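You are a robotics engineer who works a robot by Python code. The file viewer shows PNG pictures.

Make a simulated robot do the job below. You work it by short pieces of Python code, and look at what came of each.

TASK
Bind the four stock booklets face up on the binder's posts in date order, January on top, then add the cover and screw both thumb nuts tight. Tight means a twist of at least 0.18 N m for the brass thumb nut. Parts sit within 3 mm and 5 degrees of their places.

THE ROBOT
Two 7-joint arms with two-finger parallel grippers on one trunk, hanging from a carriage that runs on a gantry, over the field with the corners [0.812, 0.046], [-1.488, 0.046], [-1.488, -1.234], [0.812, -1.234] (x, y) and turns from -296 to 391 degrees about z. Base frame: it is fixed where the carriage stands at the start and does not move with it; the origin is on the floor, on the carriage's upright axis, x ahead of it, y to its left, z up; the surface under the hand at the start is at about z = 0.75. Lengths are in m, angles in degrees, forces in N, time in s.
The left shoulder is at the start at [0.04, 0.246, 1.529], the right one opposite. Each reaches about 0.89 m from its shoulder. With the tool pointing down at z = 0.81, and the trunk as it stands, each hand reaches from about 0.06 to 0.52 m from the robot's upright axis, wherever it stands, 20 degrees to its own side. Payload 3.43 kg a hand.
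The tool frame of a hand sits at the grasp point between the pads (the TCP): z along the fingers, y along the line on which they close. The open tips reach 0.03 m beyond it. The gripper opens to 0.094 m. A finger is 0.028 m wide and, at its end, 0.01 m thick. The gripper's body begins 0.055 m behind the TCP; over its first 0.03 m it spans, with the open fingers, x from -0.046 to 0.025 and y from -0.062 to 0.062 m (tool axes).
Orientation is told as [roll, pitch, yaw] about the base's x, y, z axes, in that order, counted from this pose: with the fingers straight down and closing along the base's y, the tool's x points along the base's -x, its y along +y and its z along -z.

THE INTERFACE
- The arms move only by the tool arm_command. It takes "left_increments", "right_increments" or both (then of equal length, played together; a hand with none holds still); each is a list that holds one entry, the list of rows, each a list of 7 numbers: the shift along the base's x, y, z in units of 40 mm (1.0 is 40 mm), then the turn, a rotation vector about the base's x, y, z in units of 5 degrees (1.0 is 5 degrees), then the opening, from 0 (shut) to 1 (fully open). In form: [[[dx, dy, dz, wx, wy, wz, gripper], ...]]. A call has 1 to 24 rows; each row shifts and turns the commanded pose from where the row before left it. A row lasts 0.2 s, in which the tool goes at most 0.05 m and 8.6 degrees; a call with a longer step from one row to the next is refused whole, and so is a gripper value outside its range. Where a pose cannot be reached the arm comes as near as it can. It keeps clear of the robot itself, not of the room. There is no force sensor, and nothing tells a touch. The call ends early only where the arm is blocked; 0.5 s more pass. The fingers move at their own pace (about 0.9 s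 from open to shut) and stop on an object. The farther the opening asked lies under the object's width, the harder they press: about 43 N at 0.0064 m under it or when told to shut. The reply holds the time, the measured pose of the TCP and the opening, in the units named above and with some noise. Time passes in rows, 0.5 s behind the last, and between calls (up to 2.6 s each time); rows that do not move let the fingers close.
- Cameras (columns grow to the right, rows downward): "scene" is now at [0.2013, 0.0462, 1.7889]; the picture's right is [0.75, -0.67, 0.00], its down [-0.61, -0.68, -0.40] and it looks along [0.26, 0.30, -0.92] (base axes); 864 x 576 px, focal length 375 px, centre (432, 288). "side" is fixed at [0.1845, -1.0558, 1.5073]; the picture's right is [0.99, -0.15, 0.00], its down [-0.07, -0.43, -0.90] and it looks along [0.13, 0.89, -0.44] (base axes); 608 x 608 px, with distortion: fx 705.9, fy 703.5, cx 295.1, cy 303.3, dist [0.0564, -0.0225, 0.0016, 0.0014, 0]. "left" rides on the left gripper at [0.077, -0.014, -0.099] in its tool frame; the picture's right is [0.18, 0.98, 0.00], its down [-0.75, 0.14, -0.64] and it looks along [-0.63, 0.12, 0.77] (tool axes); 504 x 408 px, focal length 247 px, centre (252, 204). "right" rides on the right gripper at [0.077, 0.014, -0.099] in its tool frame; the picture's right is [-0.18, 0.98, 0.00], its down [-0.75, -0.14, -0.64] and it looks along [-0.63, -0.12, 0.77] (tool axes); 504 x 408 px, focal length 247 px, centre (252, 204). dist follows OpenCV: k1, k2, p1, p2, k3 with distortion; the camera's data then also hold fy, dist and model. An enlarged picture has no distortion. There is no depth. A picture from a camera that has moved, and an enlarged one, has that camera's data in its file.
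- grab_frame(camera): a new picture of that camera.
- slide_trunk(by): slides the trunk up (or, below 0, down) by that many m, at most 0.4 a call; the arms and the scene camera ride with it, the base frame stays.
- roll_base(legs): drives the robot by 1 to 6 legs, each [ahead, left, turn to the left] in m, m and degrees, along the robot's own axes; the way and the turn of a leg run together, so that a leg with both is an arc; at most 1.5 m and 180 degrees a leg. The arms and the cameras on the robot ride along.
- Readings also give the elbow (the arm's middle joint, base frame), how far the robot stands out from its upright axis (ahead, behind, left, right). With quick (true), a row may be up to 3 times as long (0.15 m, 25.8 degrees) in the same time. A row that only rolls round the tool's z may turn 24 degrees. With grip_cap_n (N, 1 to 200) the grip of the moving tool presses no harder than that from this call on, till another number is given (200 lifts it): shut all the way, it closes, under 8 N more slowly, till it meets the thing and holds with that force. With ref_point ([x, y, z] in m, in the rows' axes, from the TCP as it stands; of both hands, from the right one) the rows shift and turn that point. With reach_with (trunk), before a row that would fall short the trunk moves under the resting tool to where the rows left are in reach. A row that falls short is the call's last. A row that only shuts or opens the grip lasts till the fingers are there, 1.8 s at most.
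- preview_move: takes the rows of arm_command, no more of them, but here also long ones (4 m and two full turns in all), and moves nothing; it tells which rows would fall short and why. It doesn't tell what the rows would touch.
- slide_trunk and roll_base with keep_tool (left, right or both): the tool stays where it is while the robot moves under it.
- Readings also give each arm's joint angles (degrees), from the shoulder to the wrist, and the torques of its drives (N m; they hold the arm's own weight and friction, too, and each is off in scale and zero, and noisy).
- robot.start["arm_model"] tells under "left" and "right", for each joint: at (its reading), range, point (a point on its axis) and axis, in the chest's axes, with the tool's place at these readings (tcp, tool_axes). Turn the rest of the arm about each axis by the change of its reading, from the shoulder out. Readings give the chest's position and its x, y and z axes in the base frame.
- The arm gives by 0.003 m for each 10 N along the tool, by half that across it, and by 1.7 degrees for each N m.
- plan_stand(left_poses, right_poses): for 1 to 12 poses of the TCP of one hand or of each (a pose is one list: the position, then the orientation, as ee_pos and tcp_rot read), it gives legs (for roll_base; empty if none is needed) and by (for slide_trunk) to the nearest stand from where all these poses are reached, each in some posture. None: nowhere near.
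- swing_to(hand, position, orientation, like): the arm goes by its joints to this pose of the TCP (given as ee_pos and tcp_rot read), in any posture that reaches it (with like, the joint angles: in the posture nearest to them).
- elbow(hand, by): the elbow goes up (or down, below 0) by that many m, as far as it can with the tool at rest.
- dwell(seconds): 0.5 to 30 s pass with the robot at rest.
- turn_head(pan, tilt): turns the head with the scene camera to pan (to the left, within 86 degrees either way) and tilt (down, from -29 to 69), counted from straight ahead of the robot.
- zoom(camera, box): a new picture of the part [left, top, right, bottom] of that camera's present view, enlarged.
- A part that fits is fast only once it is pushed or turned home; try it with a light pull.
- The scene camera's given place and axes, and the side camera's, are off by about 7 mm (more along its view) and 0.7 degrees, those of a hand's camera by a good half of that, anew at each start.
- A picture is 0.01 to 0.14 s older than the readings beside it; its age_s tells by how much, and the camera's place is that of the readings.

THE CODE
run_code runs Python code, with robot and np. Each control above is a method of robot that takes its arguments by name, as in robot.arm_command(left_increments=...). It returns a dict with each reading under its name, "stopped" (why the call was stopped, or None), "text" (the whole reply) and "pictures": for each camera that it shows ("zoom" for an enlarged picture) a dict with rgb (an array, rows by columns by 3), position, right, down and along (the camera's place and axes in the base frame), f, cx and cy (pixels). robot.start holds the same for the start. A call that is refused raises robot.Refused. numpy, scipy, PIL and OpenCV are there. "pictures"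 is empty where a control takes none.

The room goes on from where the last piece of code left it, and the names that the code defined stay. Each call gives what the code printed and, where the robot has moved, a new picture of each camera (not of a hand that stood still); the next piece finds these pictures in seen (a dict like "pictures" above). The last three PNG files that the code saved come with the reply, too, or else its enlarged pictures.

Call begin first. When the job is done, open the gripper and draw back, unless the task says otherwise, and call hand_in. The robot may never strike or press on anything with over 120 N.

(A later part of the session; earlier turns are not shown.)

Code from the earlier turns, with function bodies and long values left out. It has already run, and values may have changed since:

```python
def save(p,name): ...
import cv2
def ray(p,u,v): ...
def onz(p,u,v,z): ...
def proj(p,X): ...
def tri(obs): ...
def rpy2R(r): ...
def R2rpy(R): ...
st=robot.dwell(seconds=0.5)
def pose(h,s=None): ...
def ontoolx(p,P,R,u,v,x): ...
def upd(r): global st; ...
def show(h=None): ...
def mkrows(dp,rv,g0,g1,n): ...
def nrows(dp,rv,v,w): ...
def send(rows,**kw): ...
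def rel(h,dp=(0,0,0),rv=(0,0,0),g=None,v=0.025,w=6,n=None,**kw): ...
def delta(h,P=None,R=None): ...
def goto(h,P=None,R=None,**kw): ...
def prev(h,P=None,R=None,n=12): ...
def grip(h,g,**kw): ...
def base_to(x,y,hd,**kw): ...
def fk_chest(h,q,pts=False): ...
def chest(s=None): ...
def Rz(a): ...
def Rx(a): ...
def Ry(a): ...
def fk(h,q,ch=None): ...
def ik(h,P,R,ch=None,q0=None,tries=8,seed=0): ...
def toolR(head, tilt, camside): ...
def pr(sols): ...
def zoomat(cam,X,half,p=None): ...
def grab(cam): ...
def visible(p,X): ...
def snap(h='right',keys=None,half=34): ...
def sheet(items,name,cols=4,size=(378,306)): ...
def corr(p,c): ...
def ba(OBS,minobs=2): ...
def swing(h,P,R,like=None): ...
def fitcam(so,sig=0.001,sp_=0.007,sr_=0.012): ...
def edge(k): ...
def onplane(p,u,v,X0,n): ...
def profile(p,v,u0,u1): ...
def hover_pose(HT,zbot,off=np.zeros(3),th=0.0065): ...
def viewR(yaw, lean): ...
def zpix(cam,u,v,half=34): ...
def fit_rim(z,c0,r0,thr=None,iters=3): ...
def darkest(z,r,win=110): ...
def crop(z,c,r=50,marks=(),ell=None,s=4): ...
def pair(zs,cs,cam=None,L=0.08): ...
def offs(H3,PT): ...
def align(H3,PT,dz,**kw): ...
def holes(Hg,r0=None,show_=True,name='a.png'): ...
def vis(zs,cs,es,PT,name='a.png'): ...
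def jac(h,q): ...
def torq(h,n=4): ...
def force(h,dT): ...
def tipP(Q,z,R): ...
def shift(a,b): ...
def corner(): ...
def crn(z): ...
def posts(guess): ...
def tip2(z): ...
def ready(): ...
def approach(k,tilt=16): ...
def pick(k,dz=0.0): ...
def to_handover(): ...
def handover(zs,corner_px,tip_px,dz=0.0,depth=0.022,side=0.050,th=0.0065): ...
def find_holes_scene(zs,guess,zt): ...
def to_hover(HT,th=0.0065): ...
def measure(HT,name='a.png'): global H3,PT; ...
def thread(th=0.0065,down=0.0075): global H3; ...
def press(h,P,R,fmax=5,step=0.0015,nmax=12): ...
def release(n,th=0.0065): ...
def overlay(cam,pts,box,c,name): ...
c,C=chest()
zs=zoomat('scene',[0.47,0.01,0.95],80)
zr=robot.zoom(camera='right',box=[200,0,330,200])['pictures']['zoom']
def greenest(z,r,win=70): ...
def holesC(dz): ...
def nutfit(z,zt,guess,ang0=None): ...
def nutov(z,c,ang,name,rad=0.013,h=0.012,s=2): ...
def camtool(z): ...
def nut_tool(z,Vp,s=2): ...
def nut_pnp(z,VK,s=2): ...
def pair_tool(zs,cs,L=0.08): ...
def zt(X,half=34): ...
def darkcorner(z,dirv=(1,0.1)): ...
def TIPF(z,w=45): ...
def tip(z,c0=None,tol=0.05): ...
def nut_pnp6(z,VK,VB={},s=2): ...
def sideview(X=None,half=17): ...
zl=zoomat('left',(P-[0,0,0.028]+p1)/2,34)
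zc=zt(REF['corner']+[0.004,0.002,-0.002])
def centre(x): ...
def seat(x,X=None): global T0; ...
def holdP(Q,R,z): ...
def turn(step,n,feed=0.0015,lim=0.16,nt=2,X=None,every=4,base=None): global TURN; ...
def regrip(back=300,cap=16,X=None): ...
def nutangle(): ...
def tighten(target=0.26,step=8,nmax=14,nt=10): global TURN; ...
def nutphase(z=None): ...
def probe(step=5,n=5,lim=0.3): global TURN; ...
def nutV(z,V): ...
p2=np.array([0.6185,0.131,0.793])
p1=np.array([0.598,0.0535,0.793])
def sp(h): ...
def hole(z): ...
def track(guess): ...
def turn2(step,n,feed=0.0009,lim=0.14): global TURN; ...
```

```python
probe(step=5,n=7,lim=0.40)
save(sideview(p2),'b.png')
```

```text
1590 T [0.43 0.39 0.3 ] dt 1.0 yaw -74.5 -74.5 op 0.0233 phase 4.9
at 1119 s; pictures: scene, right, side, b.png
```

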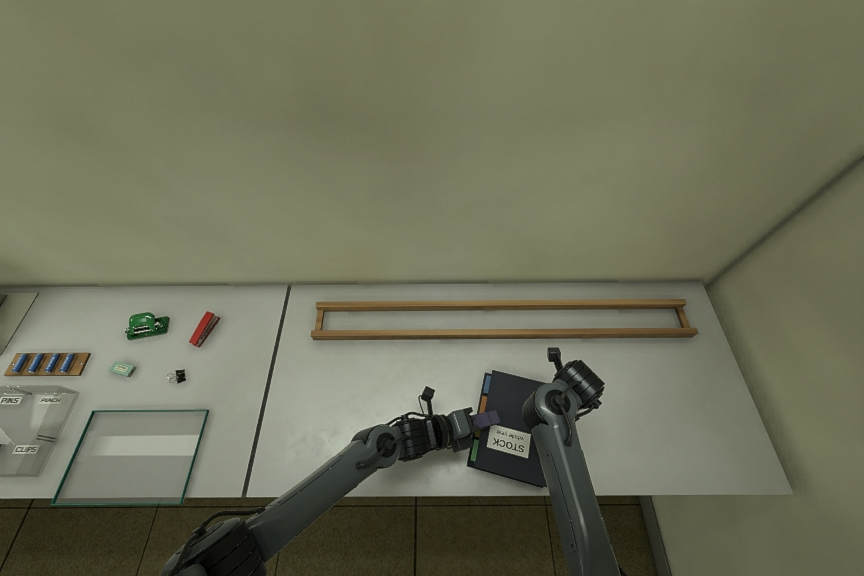

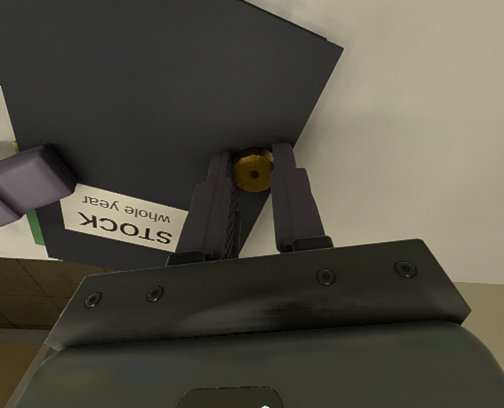

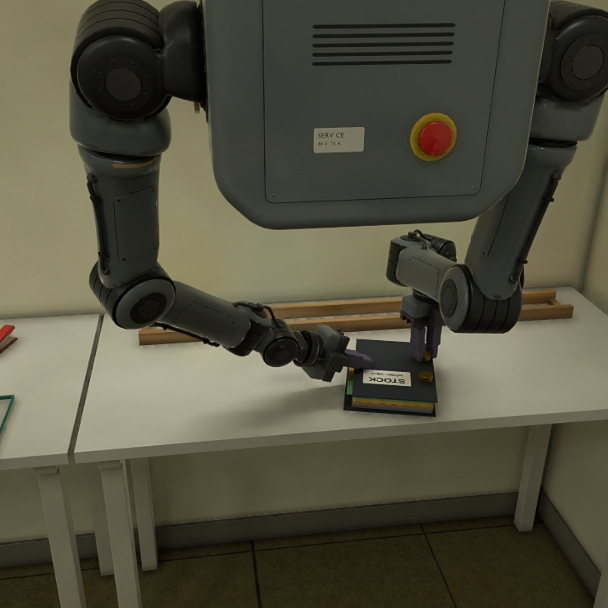

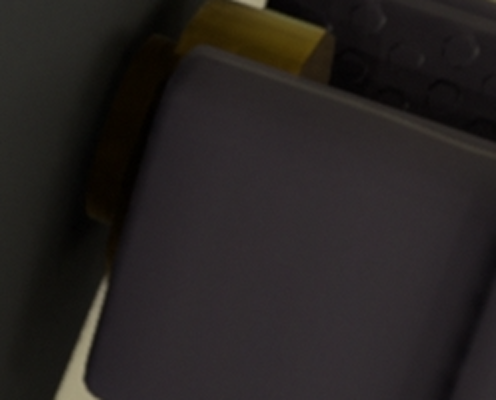

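```python
grip('right',0.040/0.094); show('right'); print('phase',nutphase())
rel('right',[0,0,0.03],v=0.03)
rel('right',[0,0,0],[0,0,180],n=22); show('right')
P,R=pose('right')
goto('right',np.array([0.5965,0.0550,P[2]]),R,v=0.04); show('right')
zn3=nutangle()
save(seen['right']['rgb'],'a.png') if False else None
```

```text
right [0.6167, 0.1329, 0.8207] [0.3, 0.0, -75.5] op 0.0402 q [3.3, -6.6, -1.2, 81.9, 55.6, -81.8, 111.8] elb [0.5669, -0.1959, 1.0737]
phase 4.1
right [0.6164, 0.1323, 0.8506] [0.0, -0.1, 104.5] op 0.0402 q [-2.2, -0.4, 5.9, 92.6, -21.0, -90.3, 0.6] elb [0.6061, -0.2224, 1.071]
right [0.599, 0.055, 0.8504] [-0.2, -0.2, 104.5] op 0.0402 q [-15.4, -0.8, 3.6, 105.1, -20.9, -89.4, 2.9] elb [0.6036, -0.3009, 1.0749]
at 1126 s; pictures: scene, right, side, 2029_zoom.png, 2033_zoom.png
```

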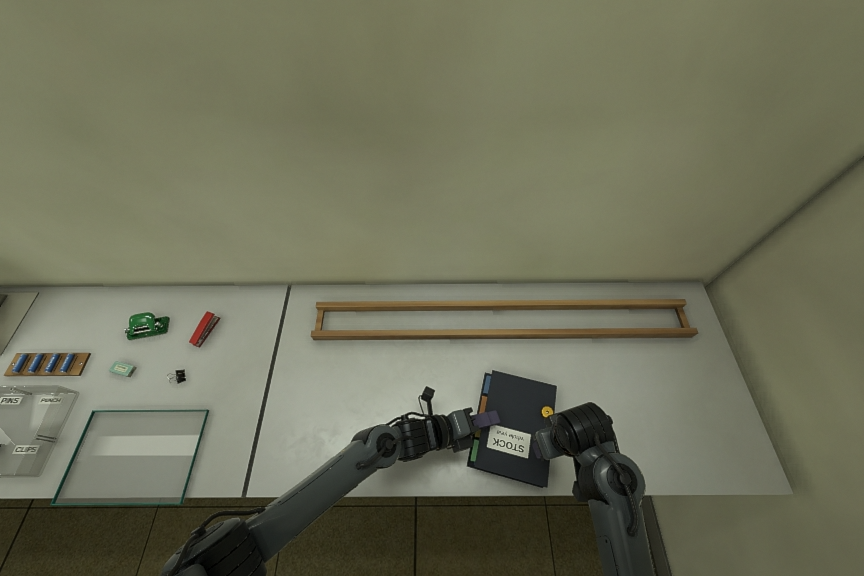

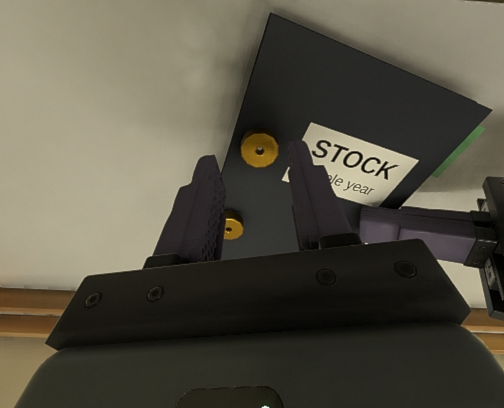

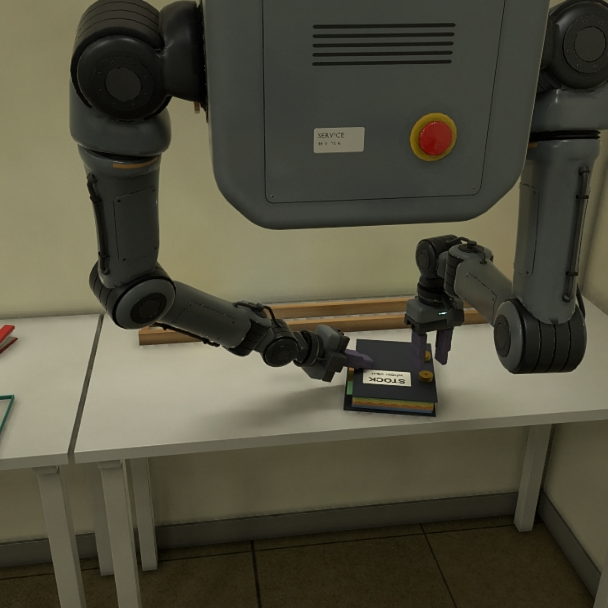

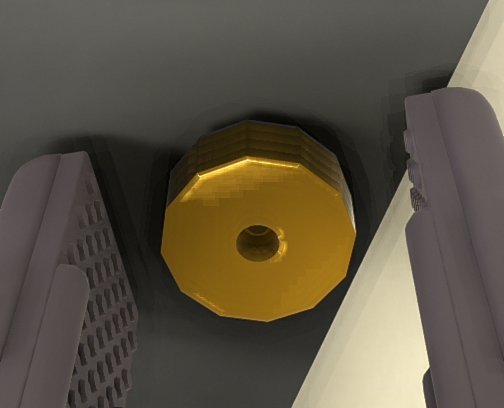

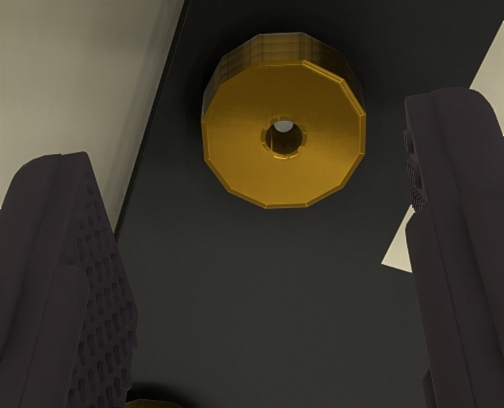

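```python
V=[(258,62),(302,61),(341,79),(364,112),(365,153),(344,188),(307,207),(266,208),(229,192),(205,159),(202,120),(221,83)]
xn=nutV(zn3,[(2*a,2*b) for a,b in V])
P,R=pose('right'); e=xn[:3]-np.array([0.0005,0.0007,0.0215]); print(e*1000,R@e)
rel('right',R@np.array([e[0],e[1],0])+[0,0,-0.015],v=0.02)
rel('right',[0,0,-(e[2]-0.015)],v=0.015); show('right')
zn3=nutangle(); print(nutphase(zn3))
save(cv2.resize(zn3['rgb'],None,fx=2,fy=2,interpolation=cv2.INTER_CUBIC),'a.png')
```

```text
nut [-1.1814  3.6596 53.2195] -7.393816324112591 0.9263399101086038
[-1.6814  2.9596 31.7195] [-0.0032  0.001  -0.0317]
right [0.5969, 0.0571, 0.8193] [0.0, -0.2, 104.5] op 0.0402 q [-14.4, 1.7, 0.7, 99.1, -19.5, -84.3, 4.7] elb [0.6189, -0.296, 1.0726]
22.5
at 1127 s; pictures: scene, right, side, a.png
```

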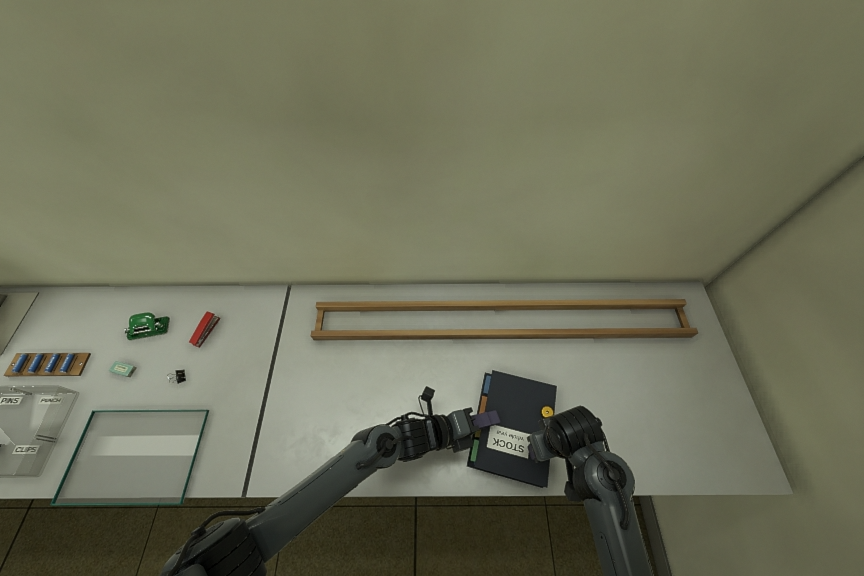

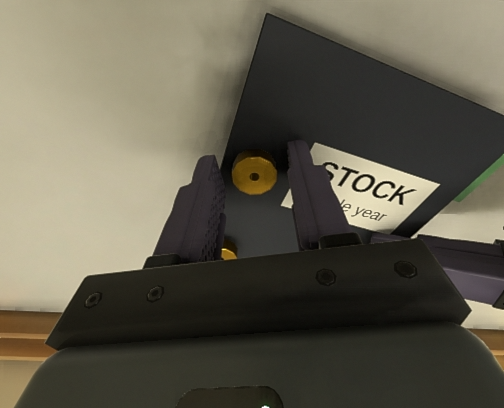

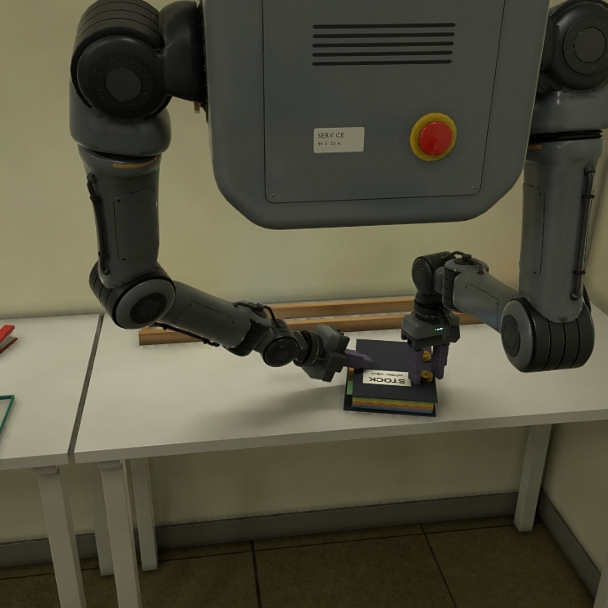

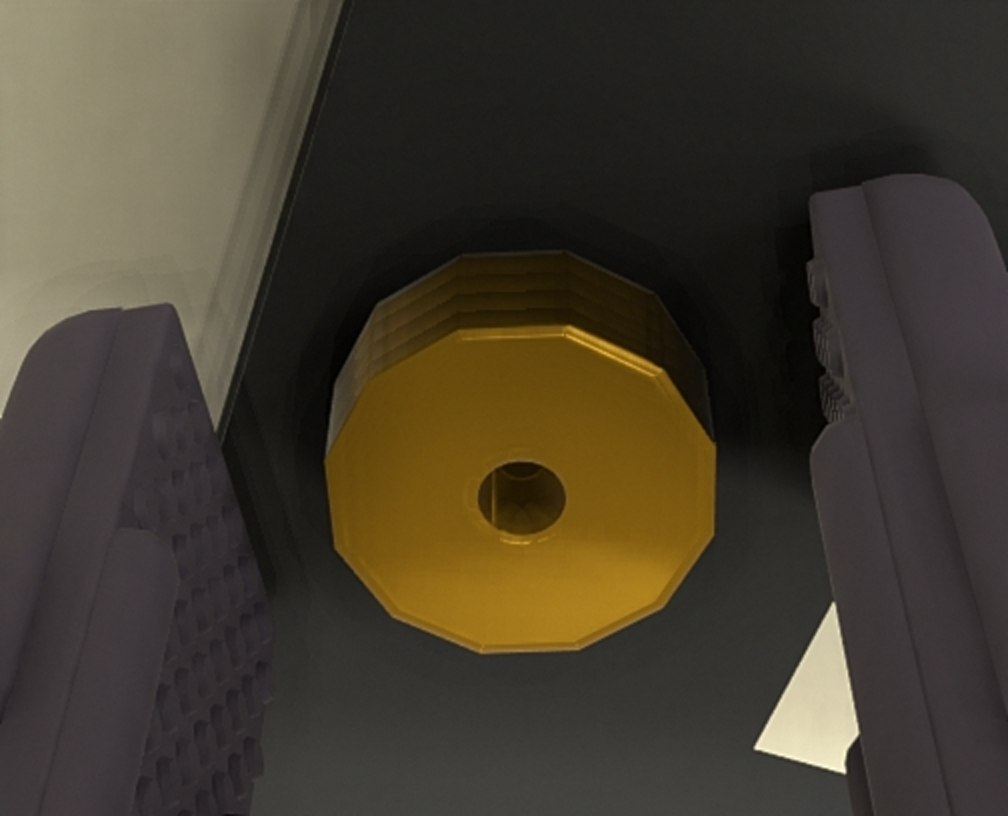

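```python
for k in range(3):
    grip('right',0.0,grip_cap_n=12); show('right'); op=st['right_opening']; print('phase',nutphase())
    if op<0.0245: break
    grip('right',0.036/0.094); rel('right',[0,0,0],[0,0,15],n=2)
```

```text
right [0.5967, 0.0573, 0.8189] [0.0, -0.3, 104.5] op 0.0237 q [-14.4, 1.8, 0.6, 99.1, -19.4, -84.1, 4.8] elb [0.6201, -0.3009, 1.0719]
phase 22.8
at 1129 s; pictures: scene, right, side, 2040_zoom.png
```

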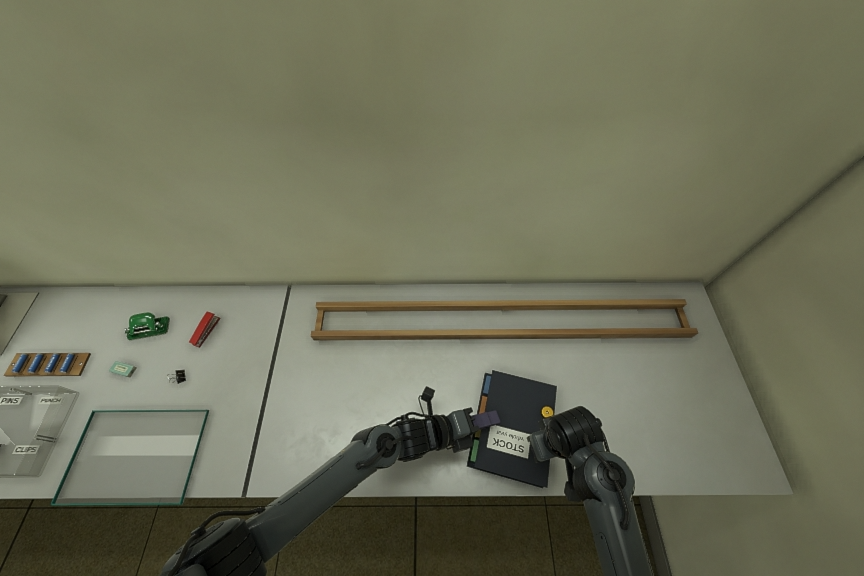

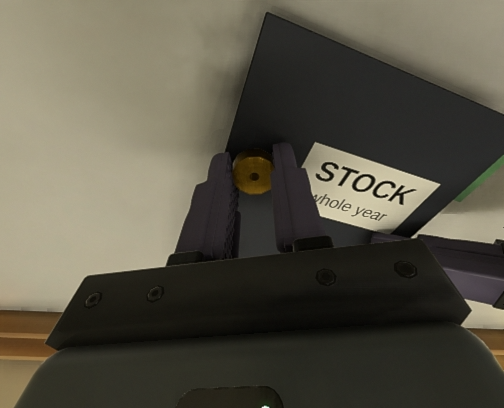

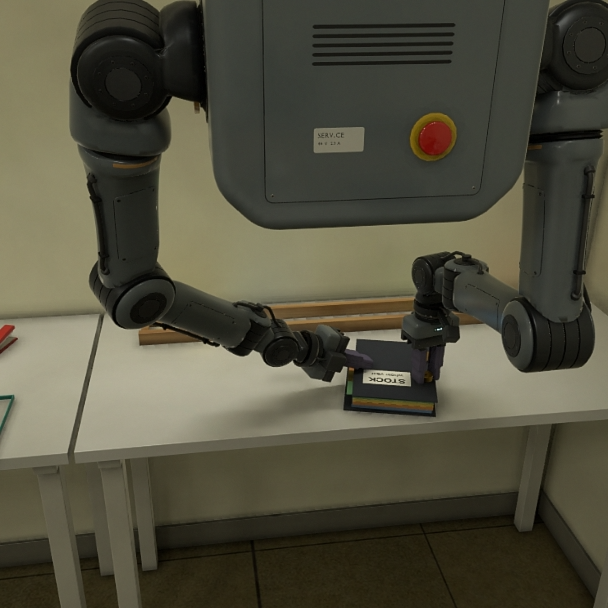

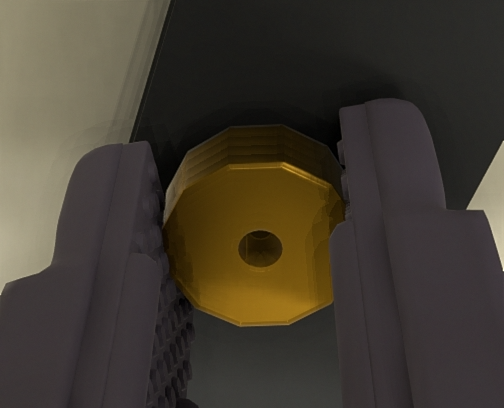

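```python
grip('right',0.0,grip_cap_n=28); show('right'); TURN=0
probe(step=4,n=10,lim=0.37)
save(sideview(p1),'b.png')
```

```text
right [0.5967, 0.0572, 0.8189] [0.0, -0.3, 104.5] op 0.0233 q [-14.4, 1.8, 0.6, 99.1, -19.4, -84.0, 4.8] elb [0.6201, -0.3009, 1.0719]
4 T [0.49 0.5  0.41] dt 1.0 yaw 101.3 101.0 op 0.0232 phase 19.8
at 1131 s; pictures: scene, right, side, b.png
```

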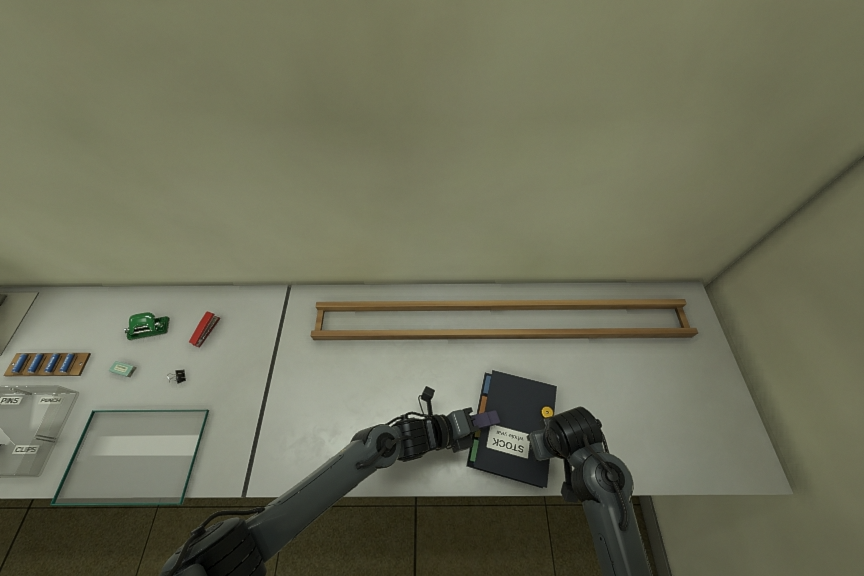

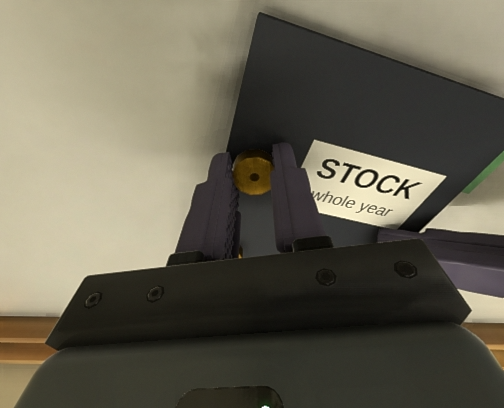

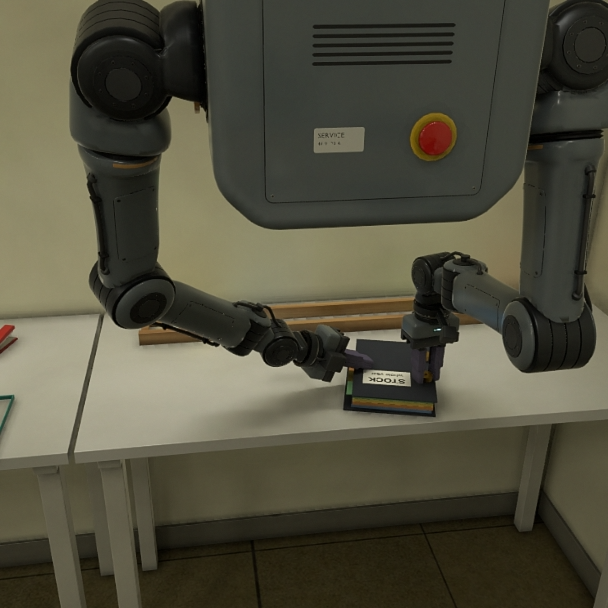

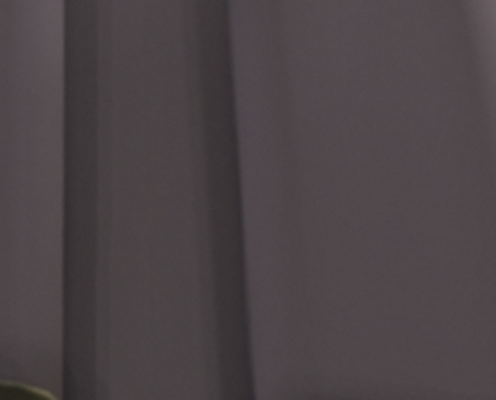

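```python
grip('right',0.045/0.094); show('right')
rel('right',[0,0,0.03],v=0.02); rel('right',[0,0,0.05],v=0.05); show('right')
rel('left',[0,0,0.012],v=0.01); rel('left',[0,0,0.03],v=0.03); show('left')
```

```text
right [0.5942, 0.0559, 0.8188] [-0.2, -0.5, 100.6] op 0.0455 q [-14.6, 1.9, -0.1, 99.4, -17.3, -84.2, 7.2] elb [0.6173, -0.2969, 1.0708]
right [0.594, 0.0563, 0.8992] [-0.2, -0.3, 100.6] op 0.0455 q [-14.9, -5.3, 6.7, 112.5, -27.3, -97.5, 8.6] elb [0.5802, -0.2973, 1.0748]
left [0.4752, 0.1157, 0.8429] [64.9, 0.2, -72.9] op 0.0 q [17.1, 13.8, -60.3, 69.6, -21.2, 3.8, -76.9] elb [0.0606, -0.1288, 1.0926]
at 1136 s; pictures: scene, right, left, side
```

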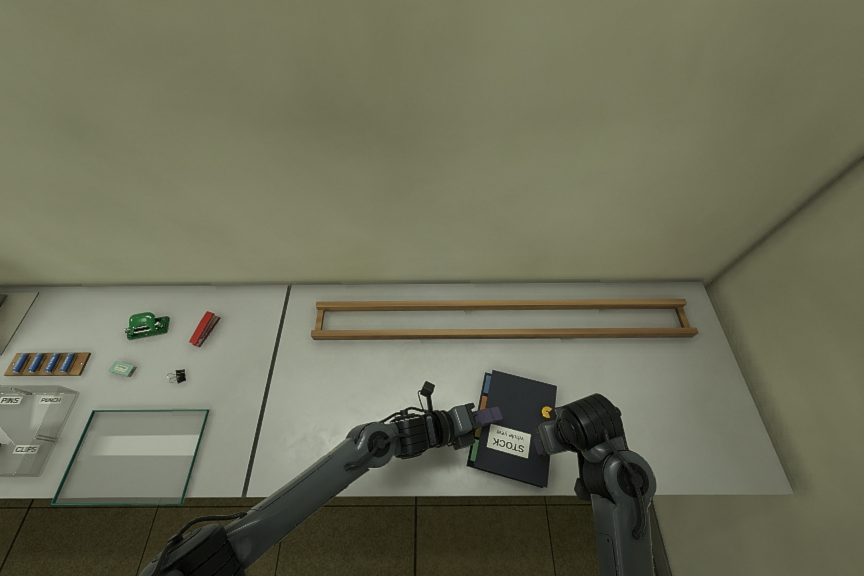

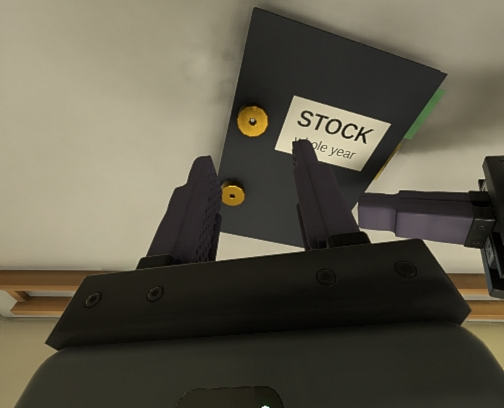

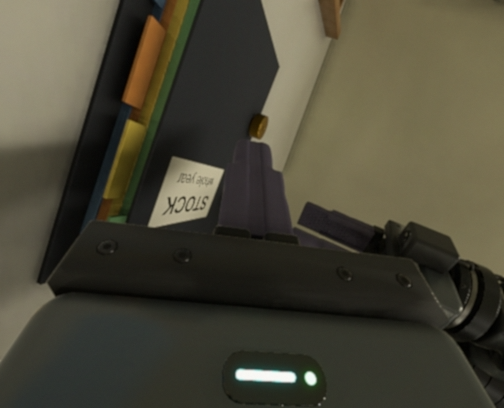

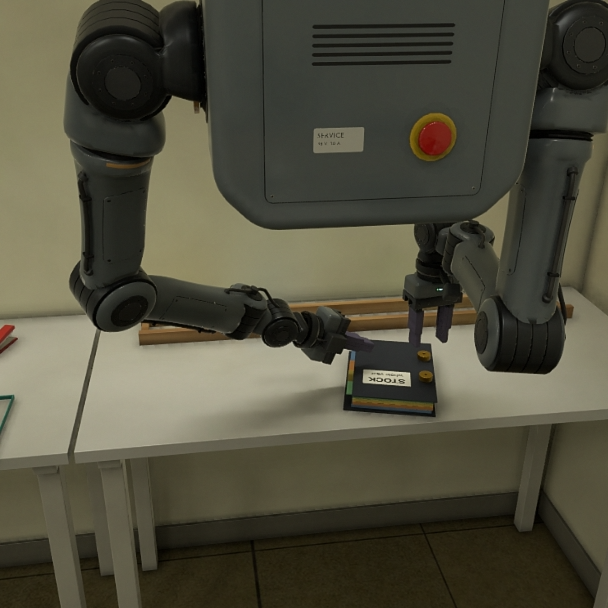

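```python
rel('left',[-0.09,0.0,0.06],v=0.06); grip('left',1.0,grip_cap_n=200); show('left')
rel('right',[0.0,0.0,0.04],v=0.06); rel('right',[0.10,-0.02,0.0],v=0.06); grip('right',1.0,grip_cap_n=200); show('right')
C=np.array([0.55,0.108,0.775])
zs=robot.zoom(camera='side',box=[335,320,445,430])['pictures']['zoom']
zc=zoomat('scene',C,70)
zl=zoomat('left',C,90)
zr=zoomat('right',C,120)
save(cv2.resize(zs['rgb'],None,fx=1.6,fy=1.6,interpolation=cv2.INTER_CUBIC),'a.png'); save(zc['rgb'],'b.png'); sheet([('l',zl['rgb']),('r',zr['rgb'])],'c.png',cols=2,size=(700,566))
```

```text
Traceback (most recent call last):
  File "code120", line 1, in <module>
    rel('left',[-0.09,0.0,0.06],v=0.06); grip('left',1.0,grip_cap_n=200); show('left')
    ~~~^^^^^^^^^^^^^^^^^^^^^^^^^^^^^^^^
  File "code6", line 24, in rel
    return send({h:mkrows(dp,rv,G[h],G[h] if g is None else g,n)},**kw)
  File "code6", line 18, in send
    r=upd(robot.arm_command(**{h+'_increments':[[list(map(float,x)) for x in rr[i:i+24]]] for h,rr in rows.items()},**kw))
          ~~~~~~~~~~~~~~~~~^^^^^^^^^^^^^^^^^^^^^^^^^^^^^^^^^^^^^^^^^^^^^^^^^^^^^^^^^^^^^^^^^^^^^^^^^^^^^^^^^^^^^^^^^^^^^^
Refused: row 1 steps farther than a row can; nothing moved
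at 1136 s; pictures: scene, side
```

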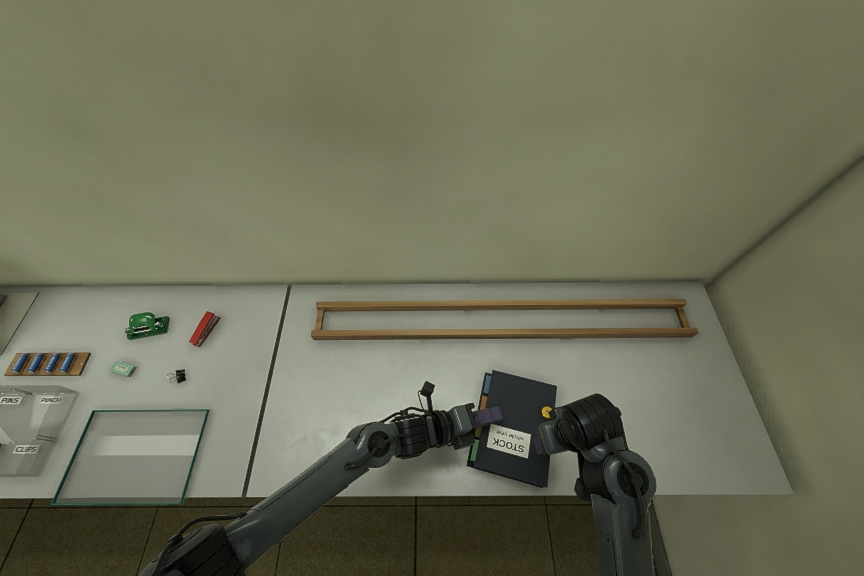

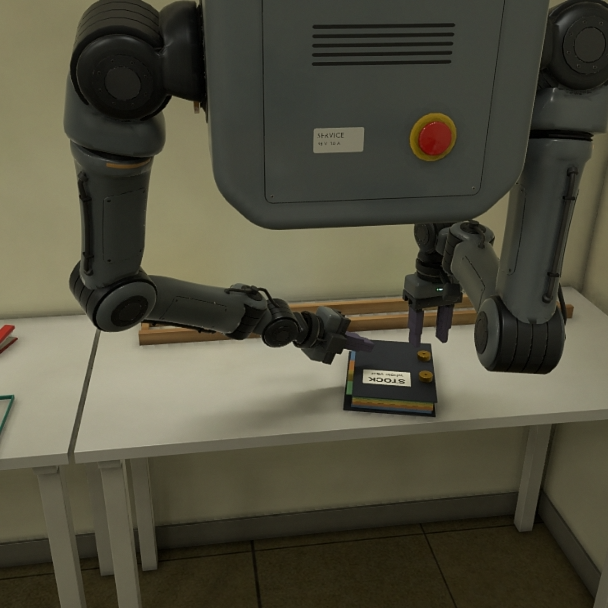

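```python
rel('left',[-0.09,0.0,0.06],v=0.02); grip('left',1.0,grip_cap_n=200); show('left')
rel('right',[0.0,0.0,0.04],v=0.02); rel('right',[0.10,-0.02,0.0],v=0.02); grip('right',1.0,grip_cap_n=200); show('right')
C=np.array([0.55,0.108,0.775])
zs=robot.zoom(camera='side',box=[335,320,445,430])['pictures']['zoom']
zc=zoomat('scene',C,70)
save(cv2.resize(zs['rgb'],None,fx=1.6,fy=1.6,interpolation=cv2.INTER_CUBIC),'a.png'); save(zc['rgb'],'b.png')
```

```text
left [0.3846, 0.1127, 0.903] [65.0, 0.2, -72.9] op 0.0937 q [13.5, 29.5, -53.8, 89.8, -27.0, 1.1, -70.5] elb [-0.0295, -0.1533, 1.1148]
right [0.6285, 0.0489, 0.9228] [-0.1, -0.3, 100.6] op 0.0939 q [-16.0, -5.7, 9.6, 117.5, -14.9, -100.8, -6.7] elb [0.5776, -0.306, 1.0777]
at 1142 s; pictures: scene, right, left, side, a.png, b.png
```

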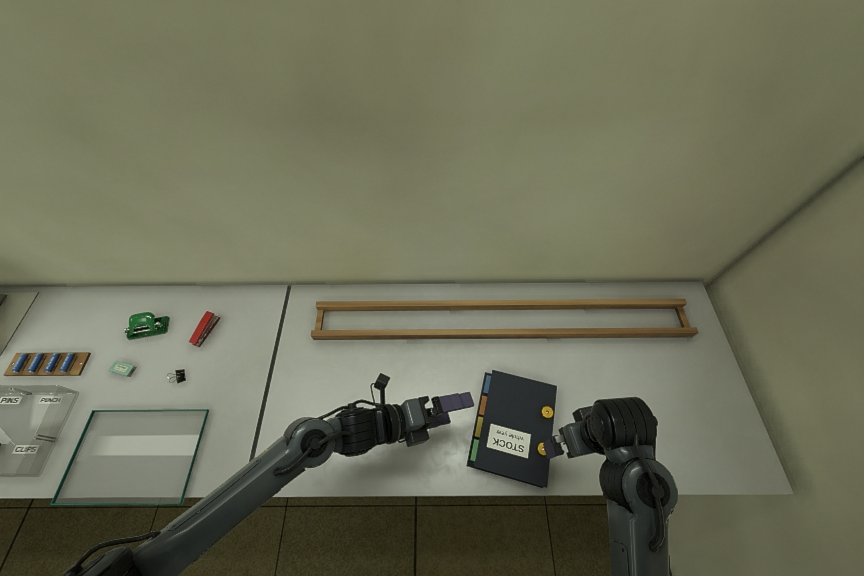

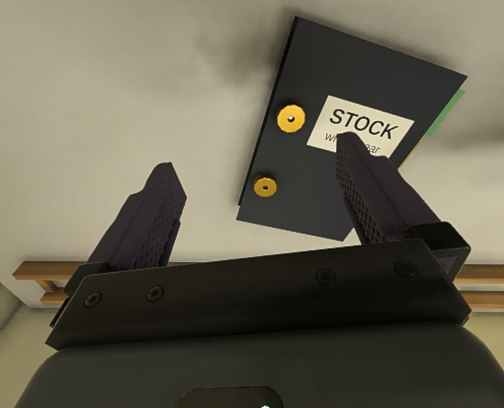

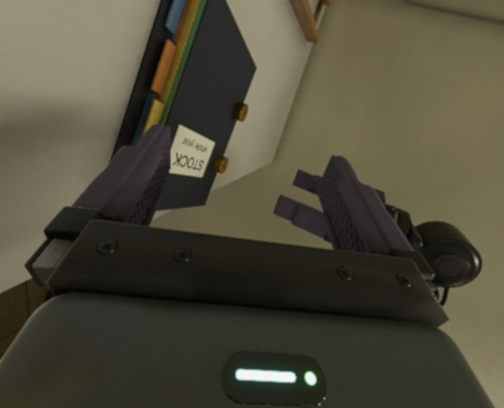

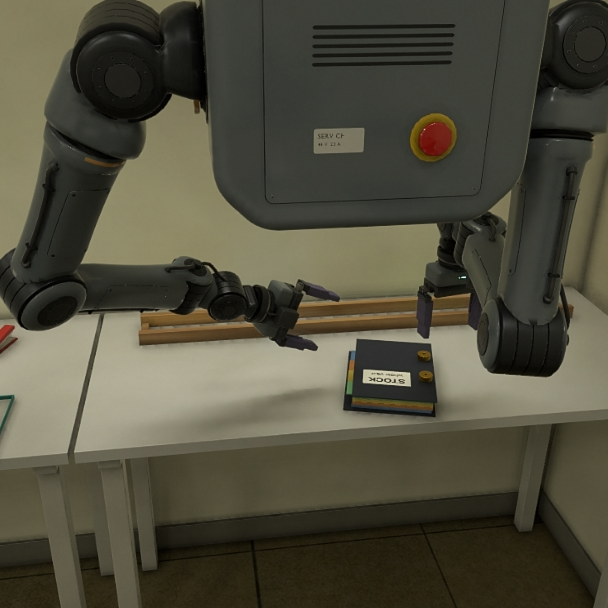

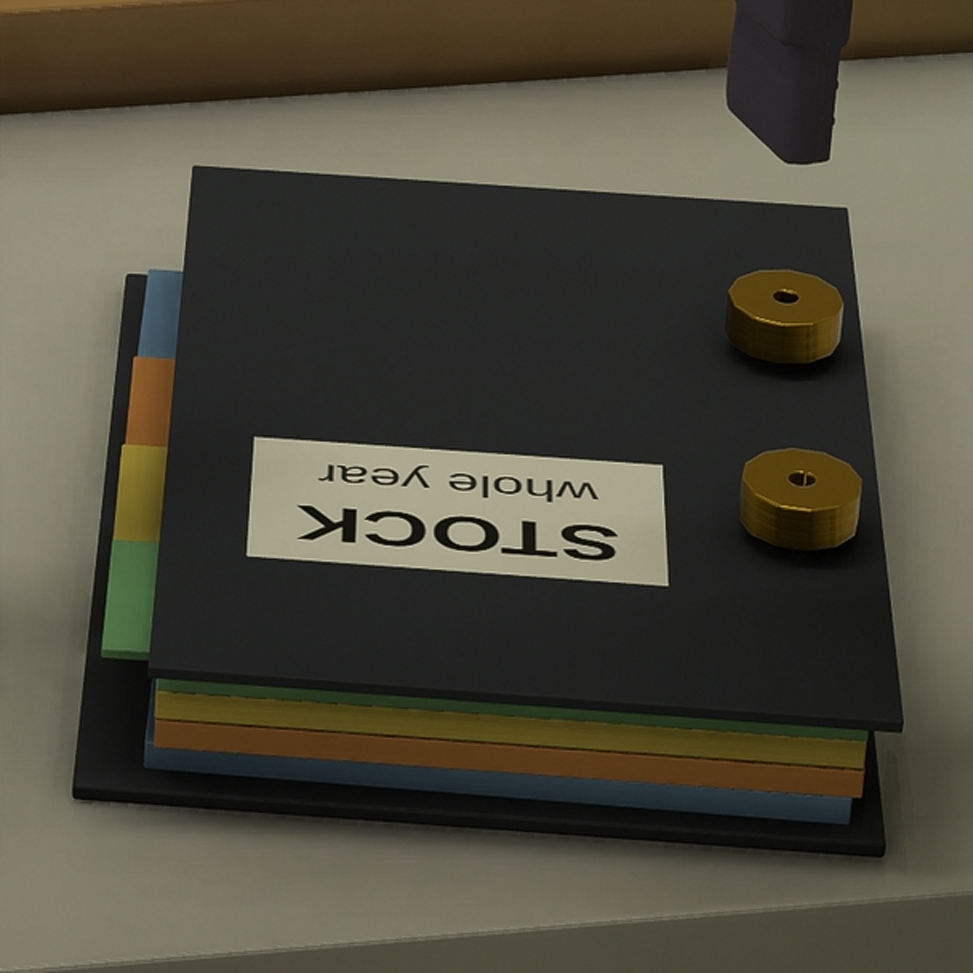

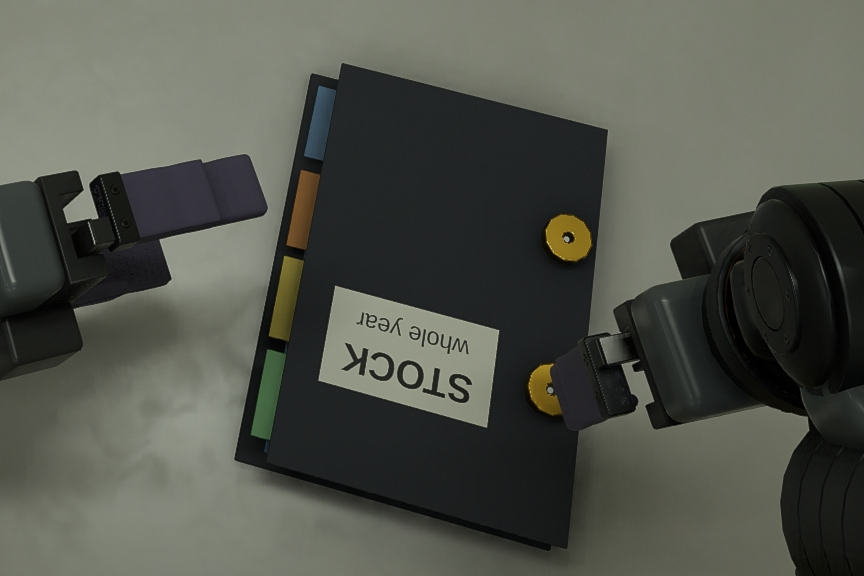

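```python
r=robot.slide_trunk(by=0.12); print(r['stopped']); upd(r); show('left'); show('right')
upd(robot.dwell(seconds=3))
zs=robot.zoom(camera='side',box=[335,320,445,430])['pictures']['zoom']
zr=zoomat('right',(p1+p2)/2,60)
save(cv2.resize(zs['rgb'],None,fx=1.4,fy=1.4,interpolation=cv2.INTER_CUBIC),'a.png'); save(zr['rgb'],'b.png')
save(robot.start['pictures']['side']['rgb'],'c.png')
```

```text
None
left [0.3847, 0.1131, 1.0223] [65.0, 0.2, -72.9] op 0.0937 q [13.6, 29.6, -54.0, 89.8, -26.8, 1.2, -70.4] elb [-0.0311, -0.1563, 1.2345]
right [0.6287, 0.0479, 1.0419] [-0.1, -0.3, 100.6] op 0.0939 q [-16.2, -5.3, 9.2, 117.5, -13.9, -100.7, -7.2] elb [0.5823, -0.3083, 1.1941]
at 1147 s; pictures: scene, right, left, side, a.png, b.png, c.png
```

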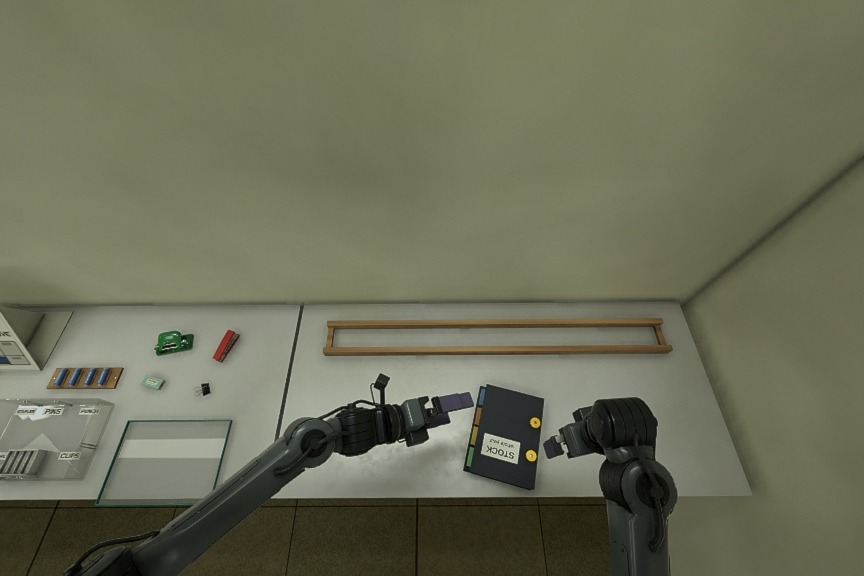

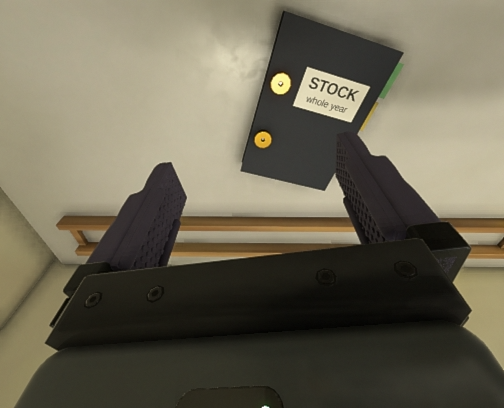

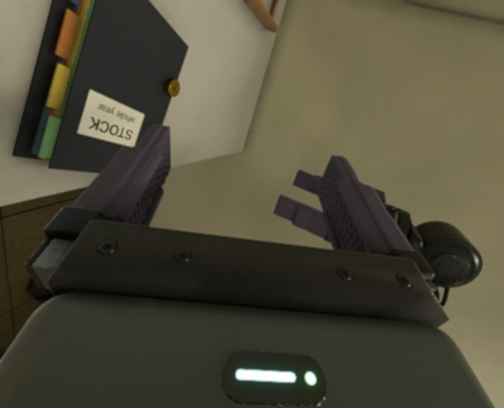

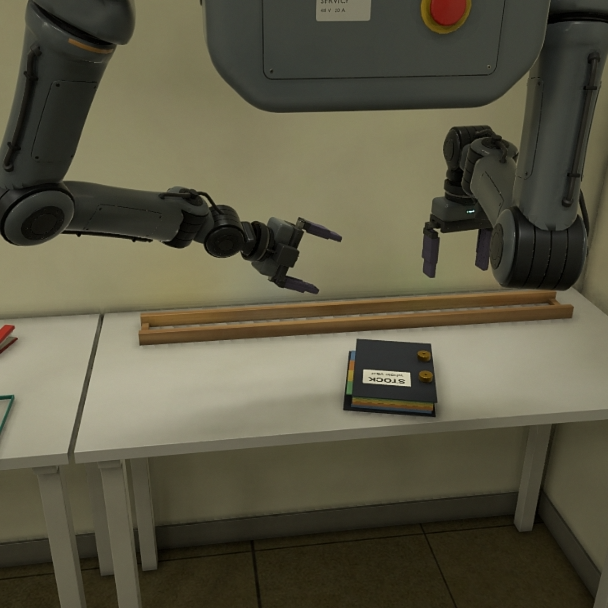

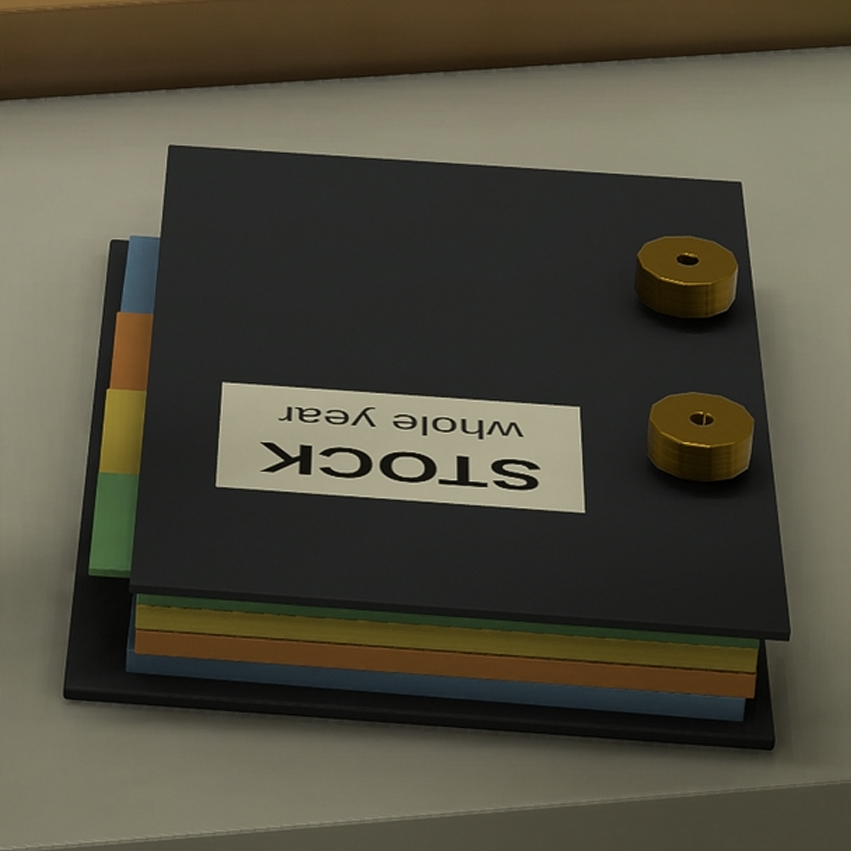

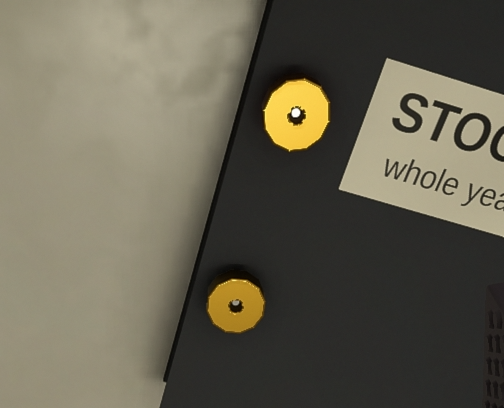

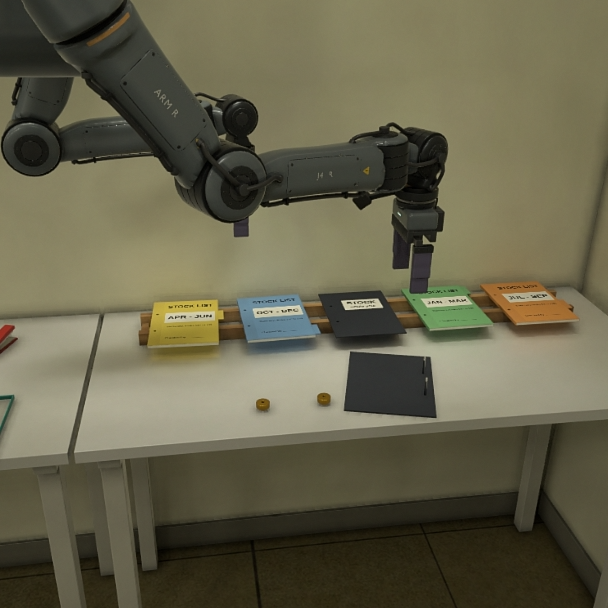

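Request:
hand_in()

```text
Handed in.
```

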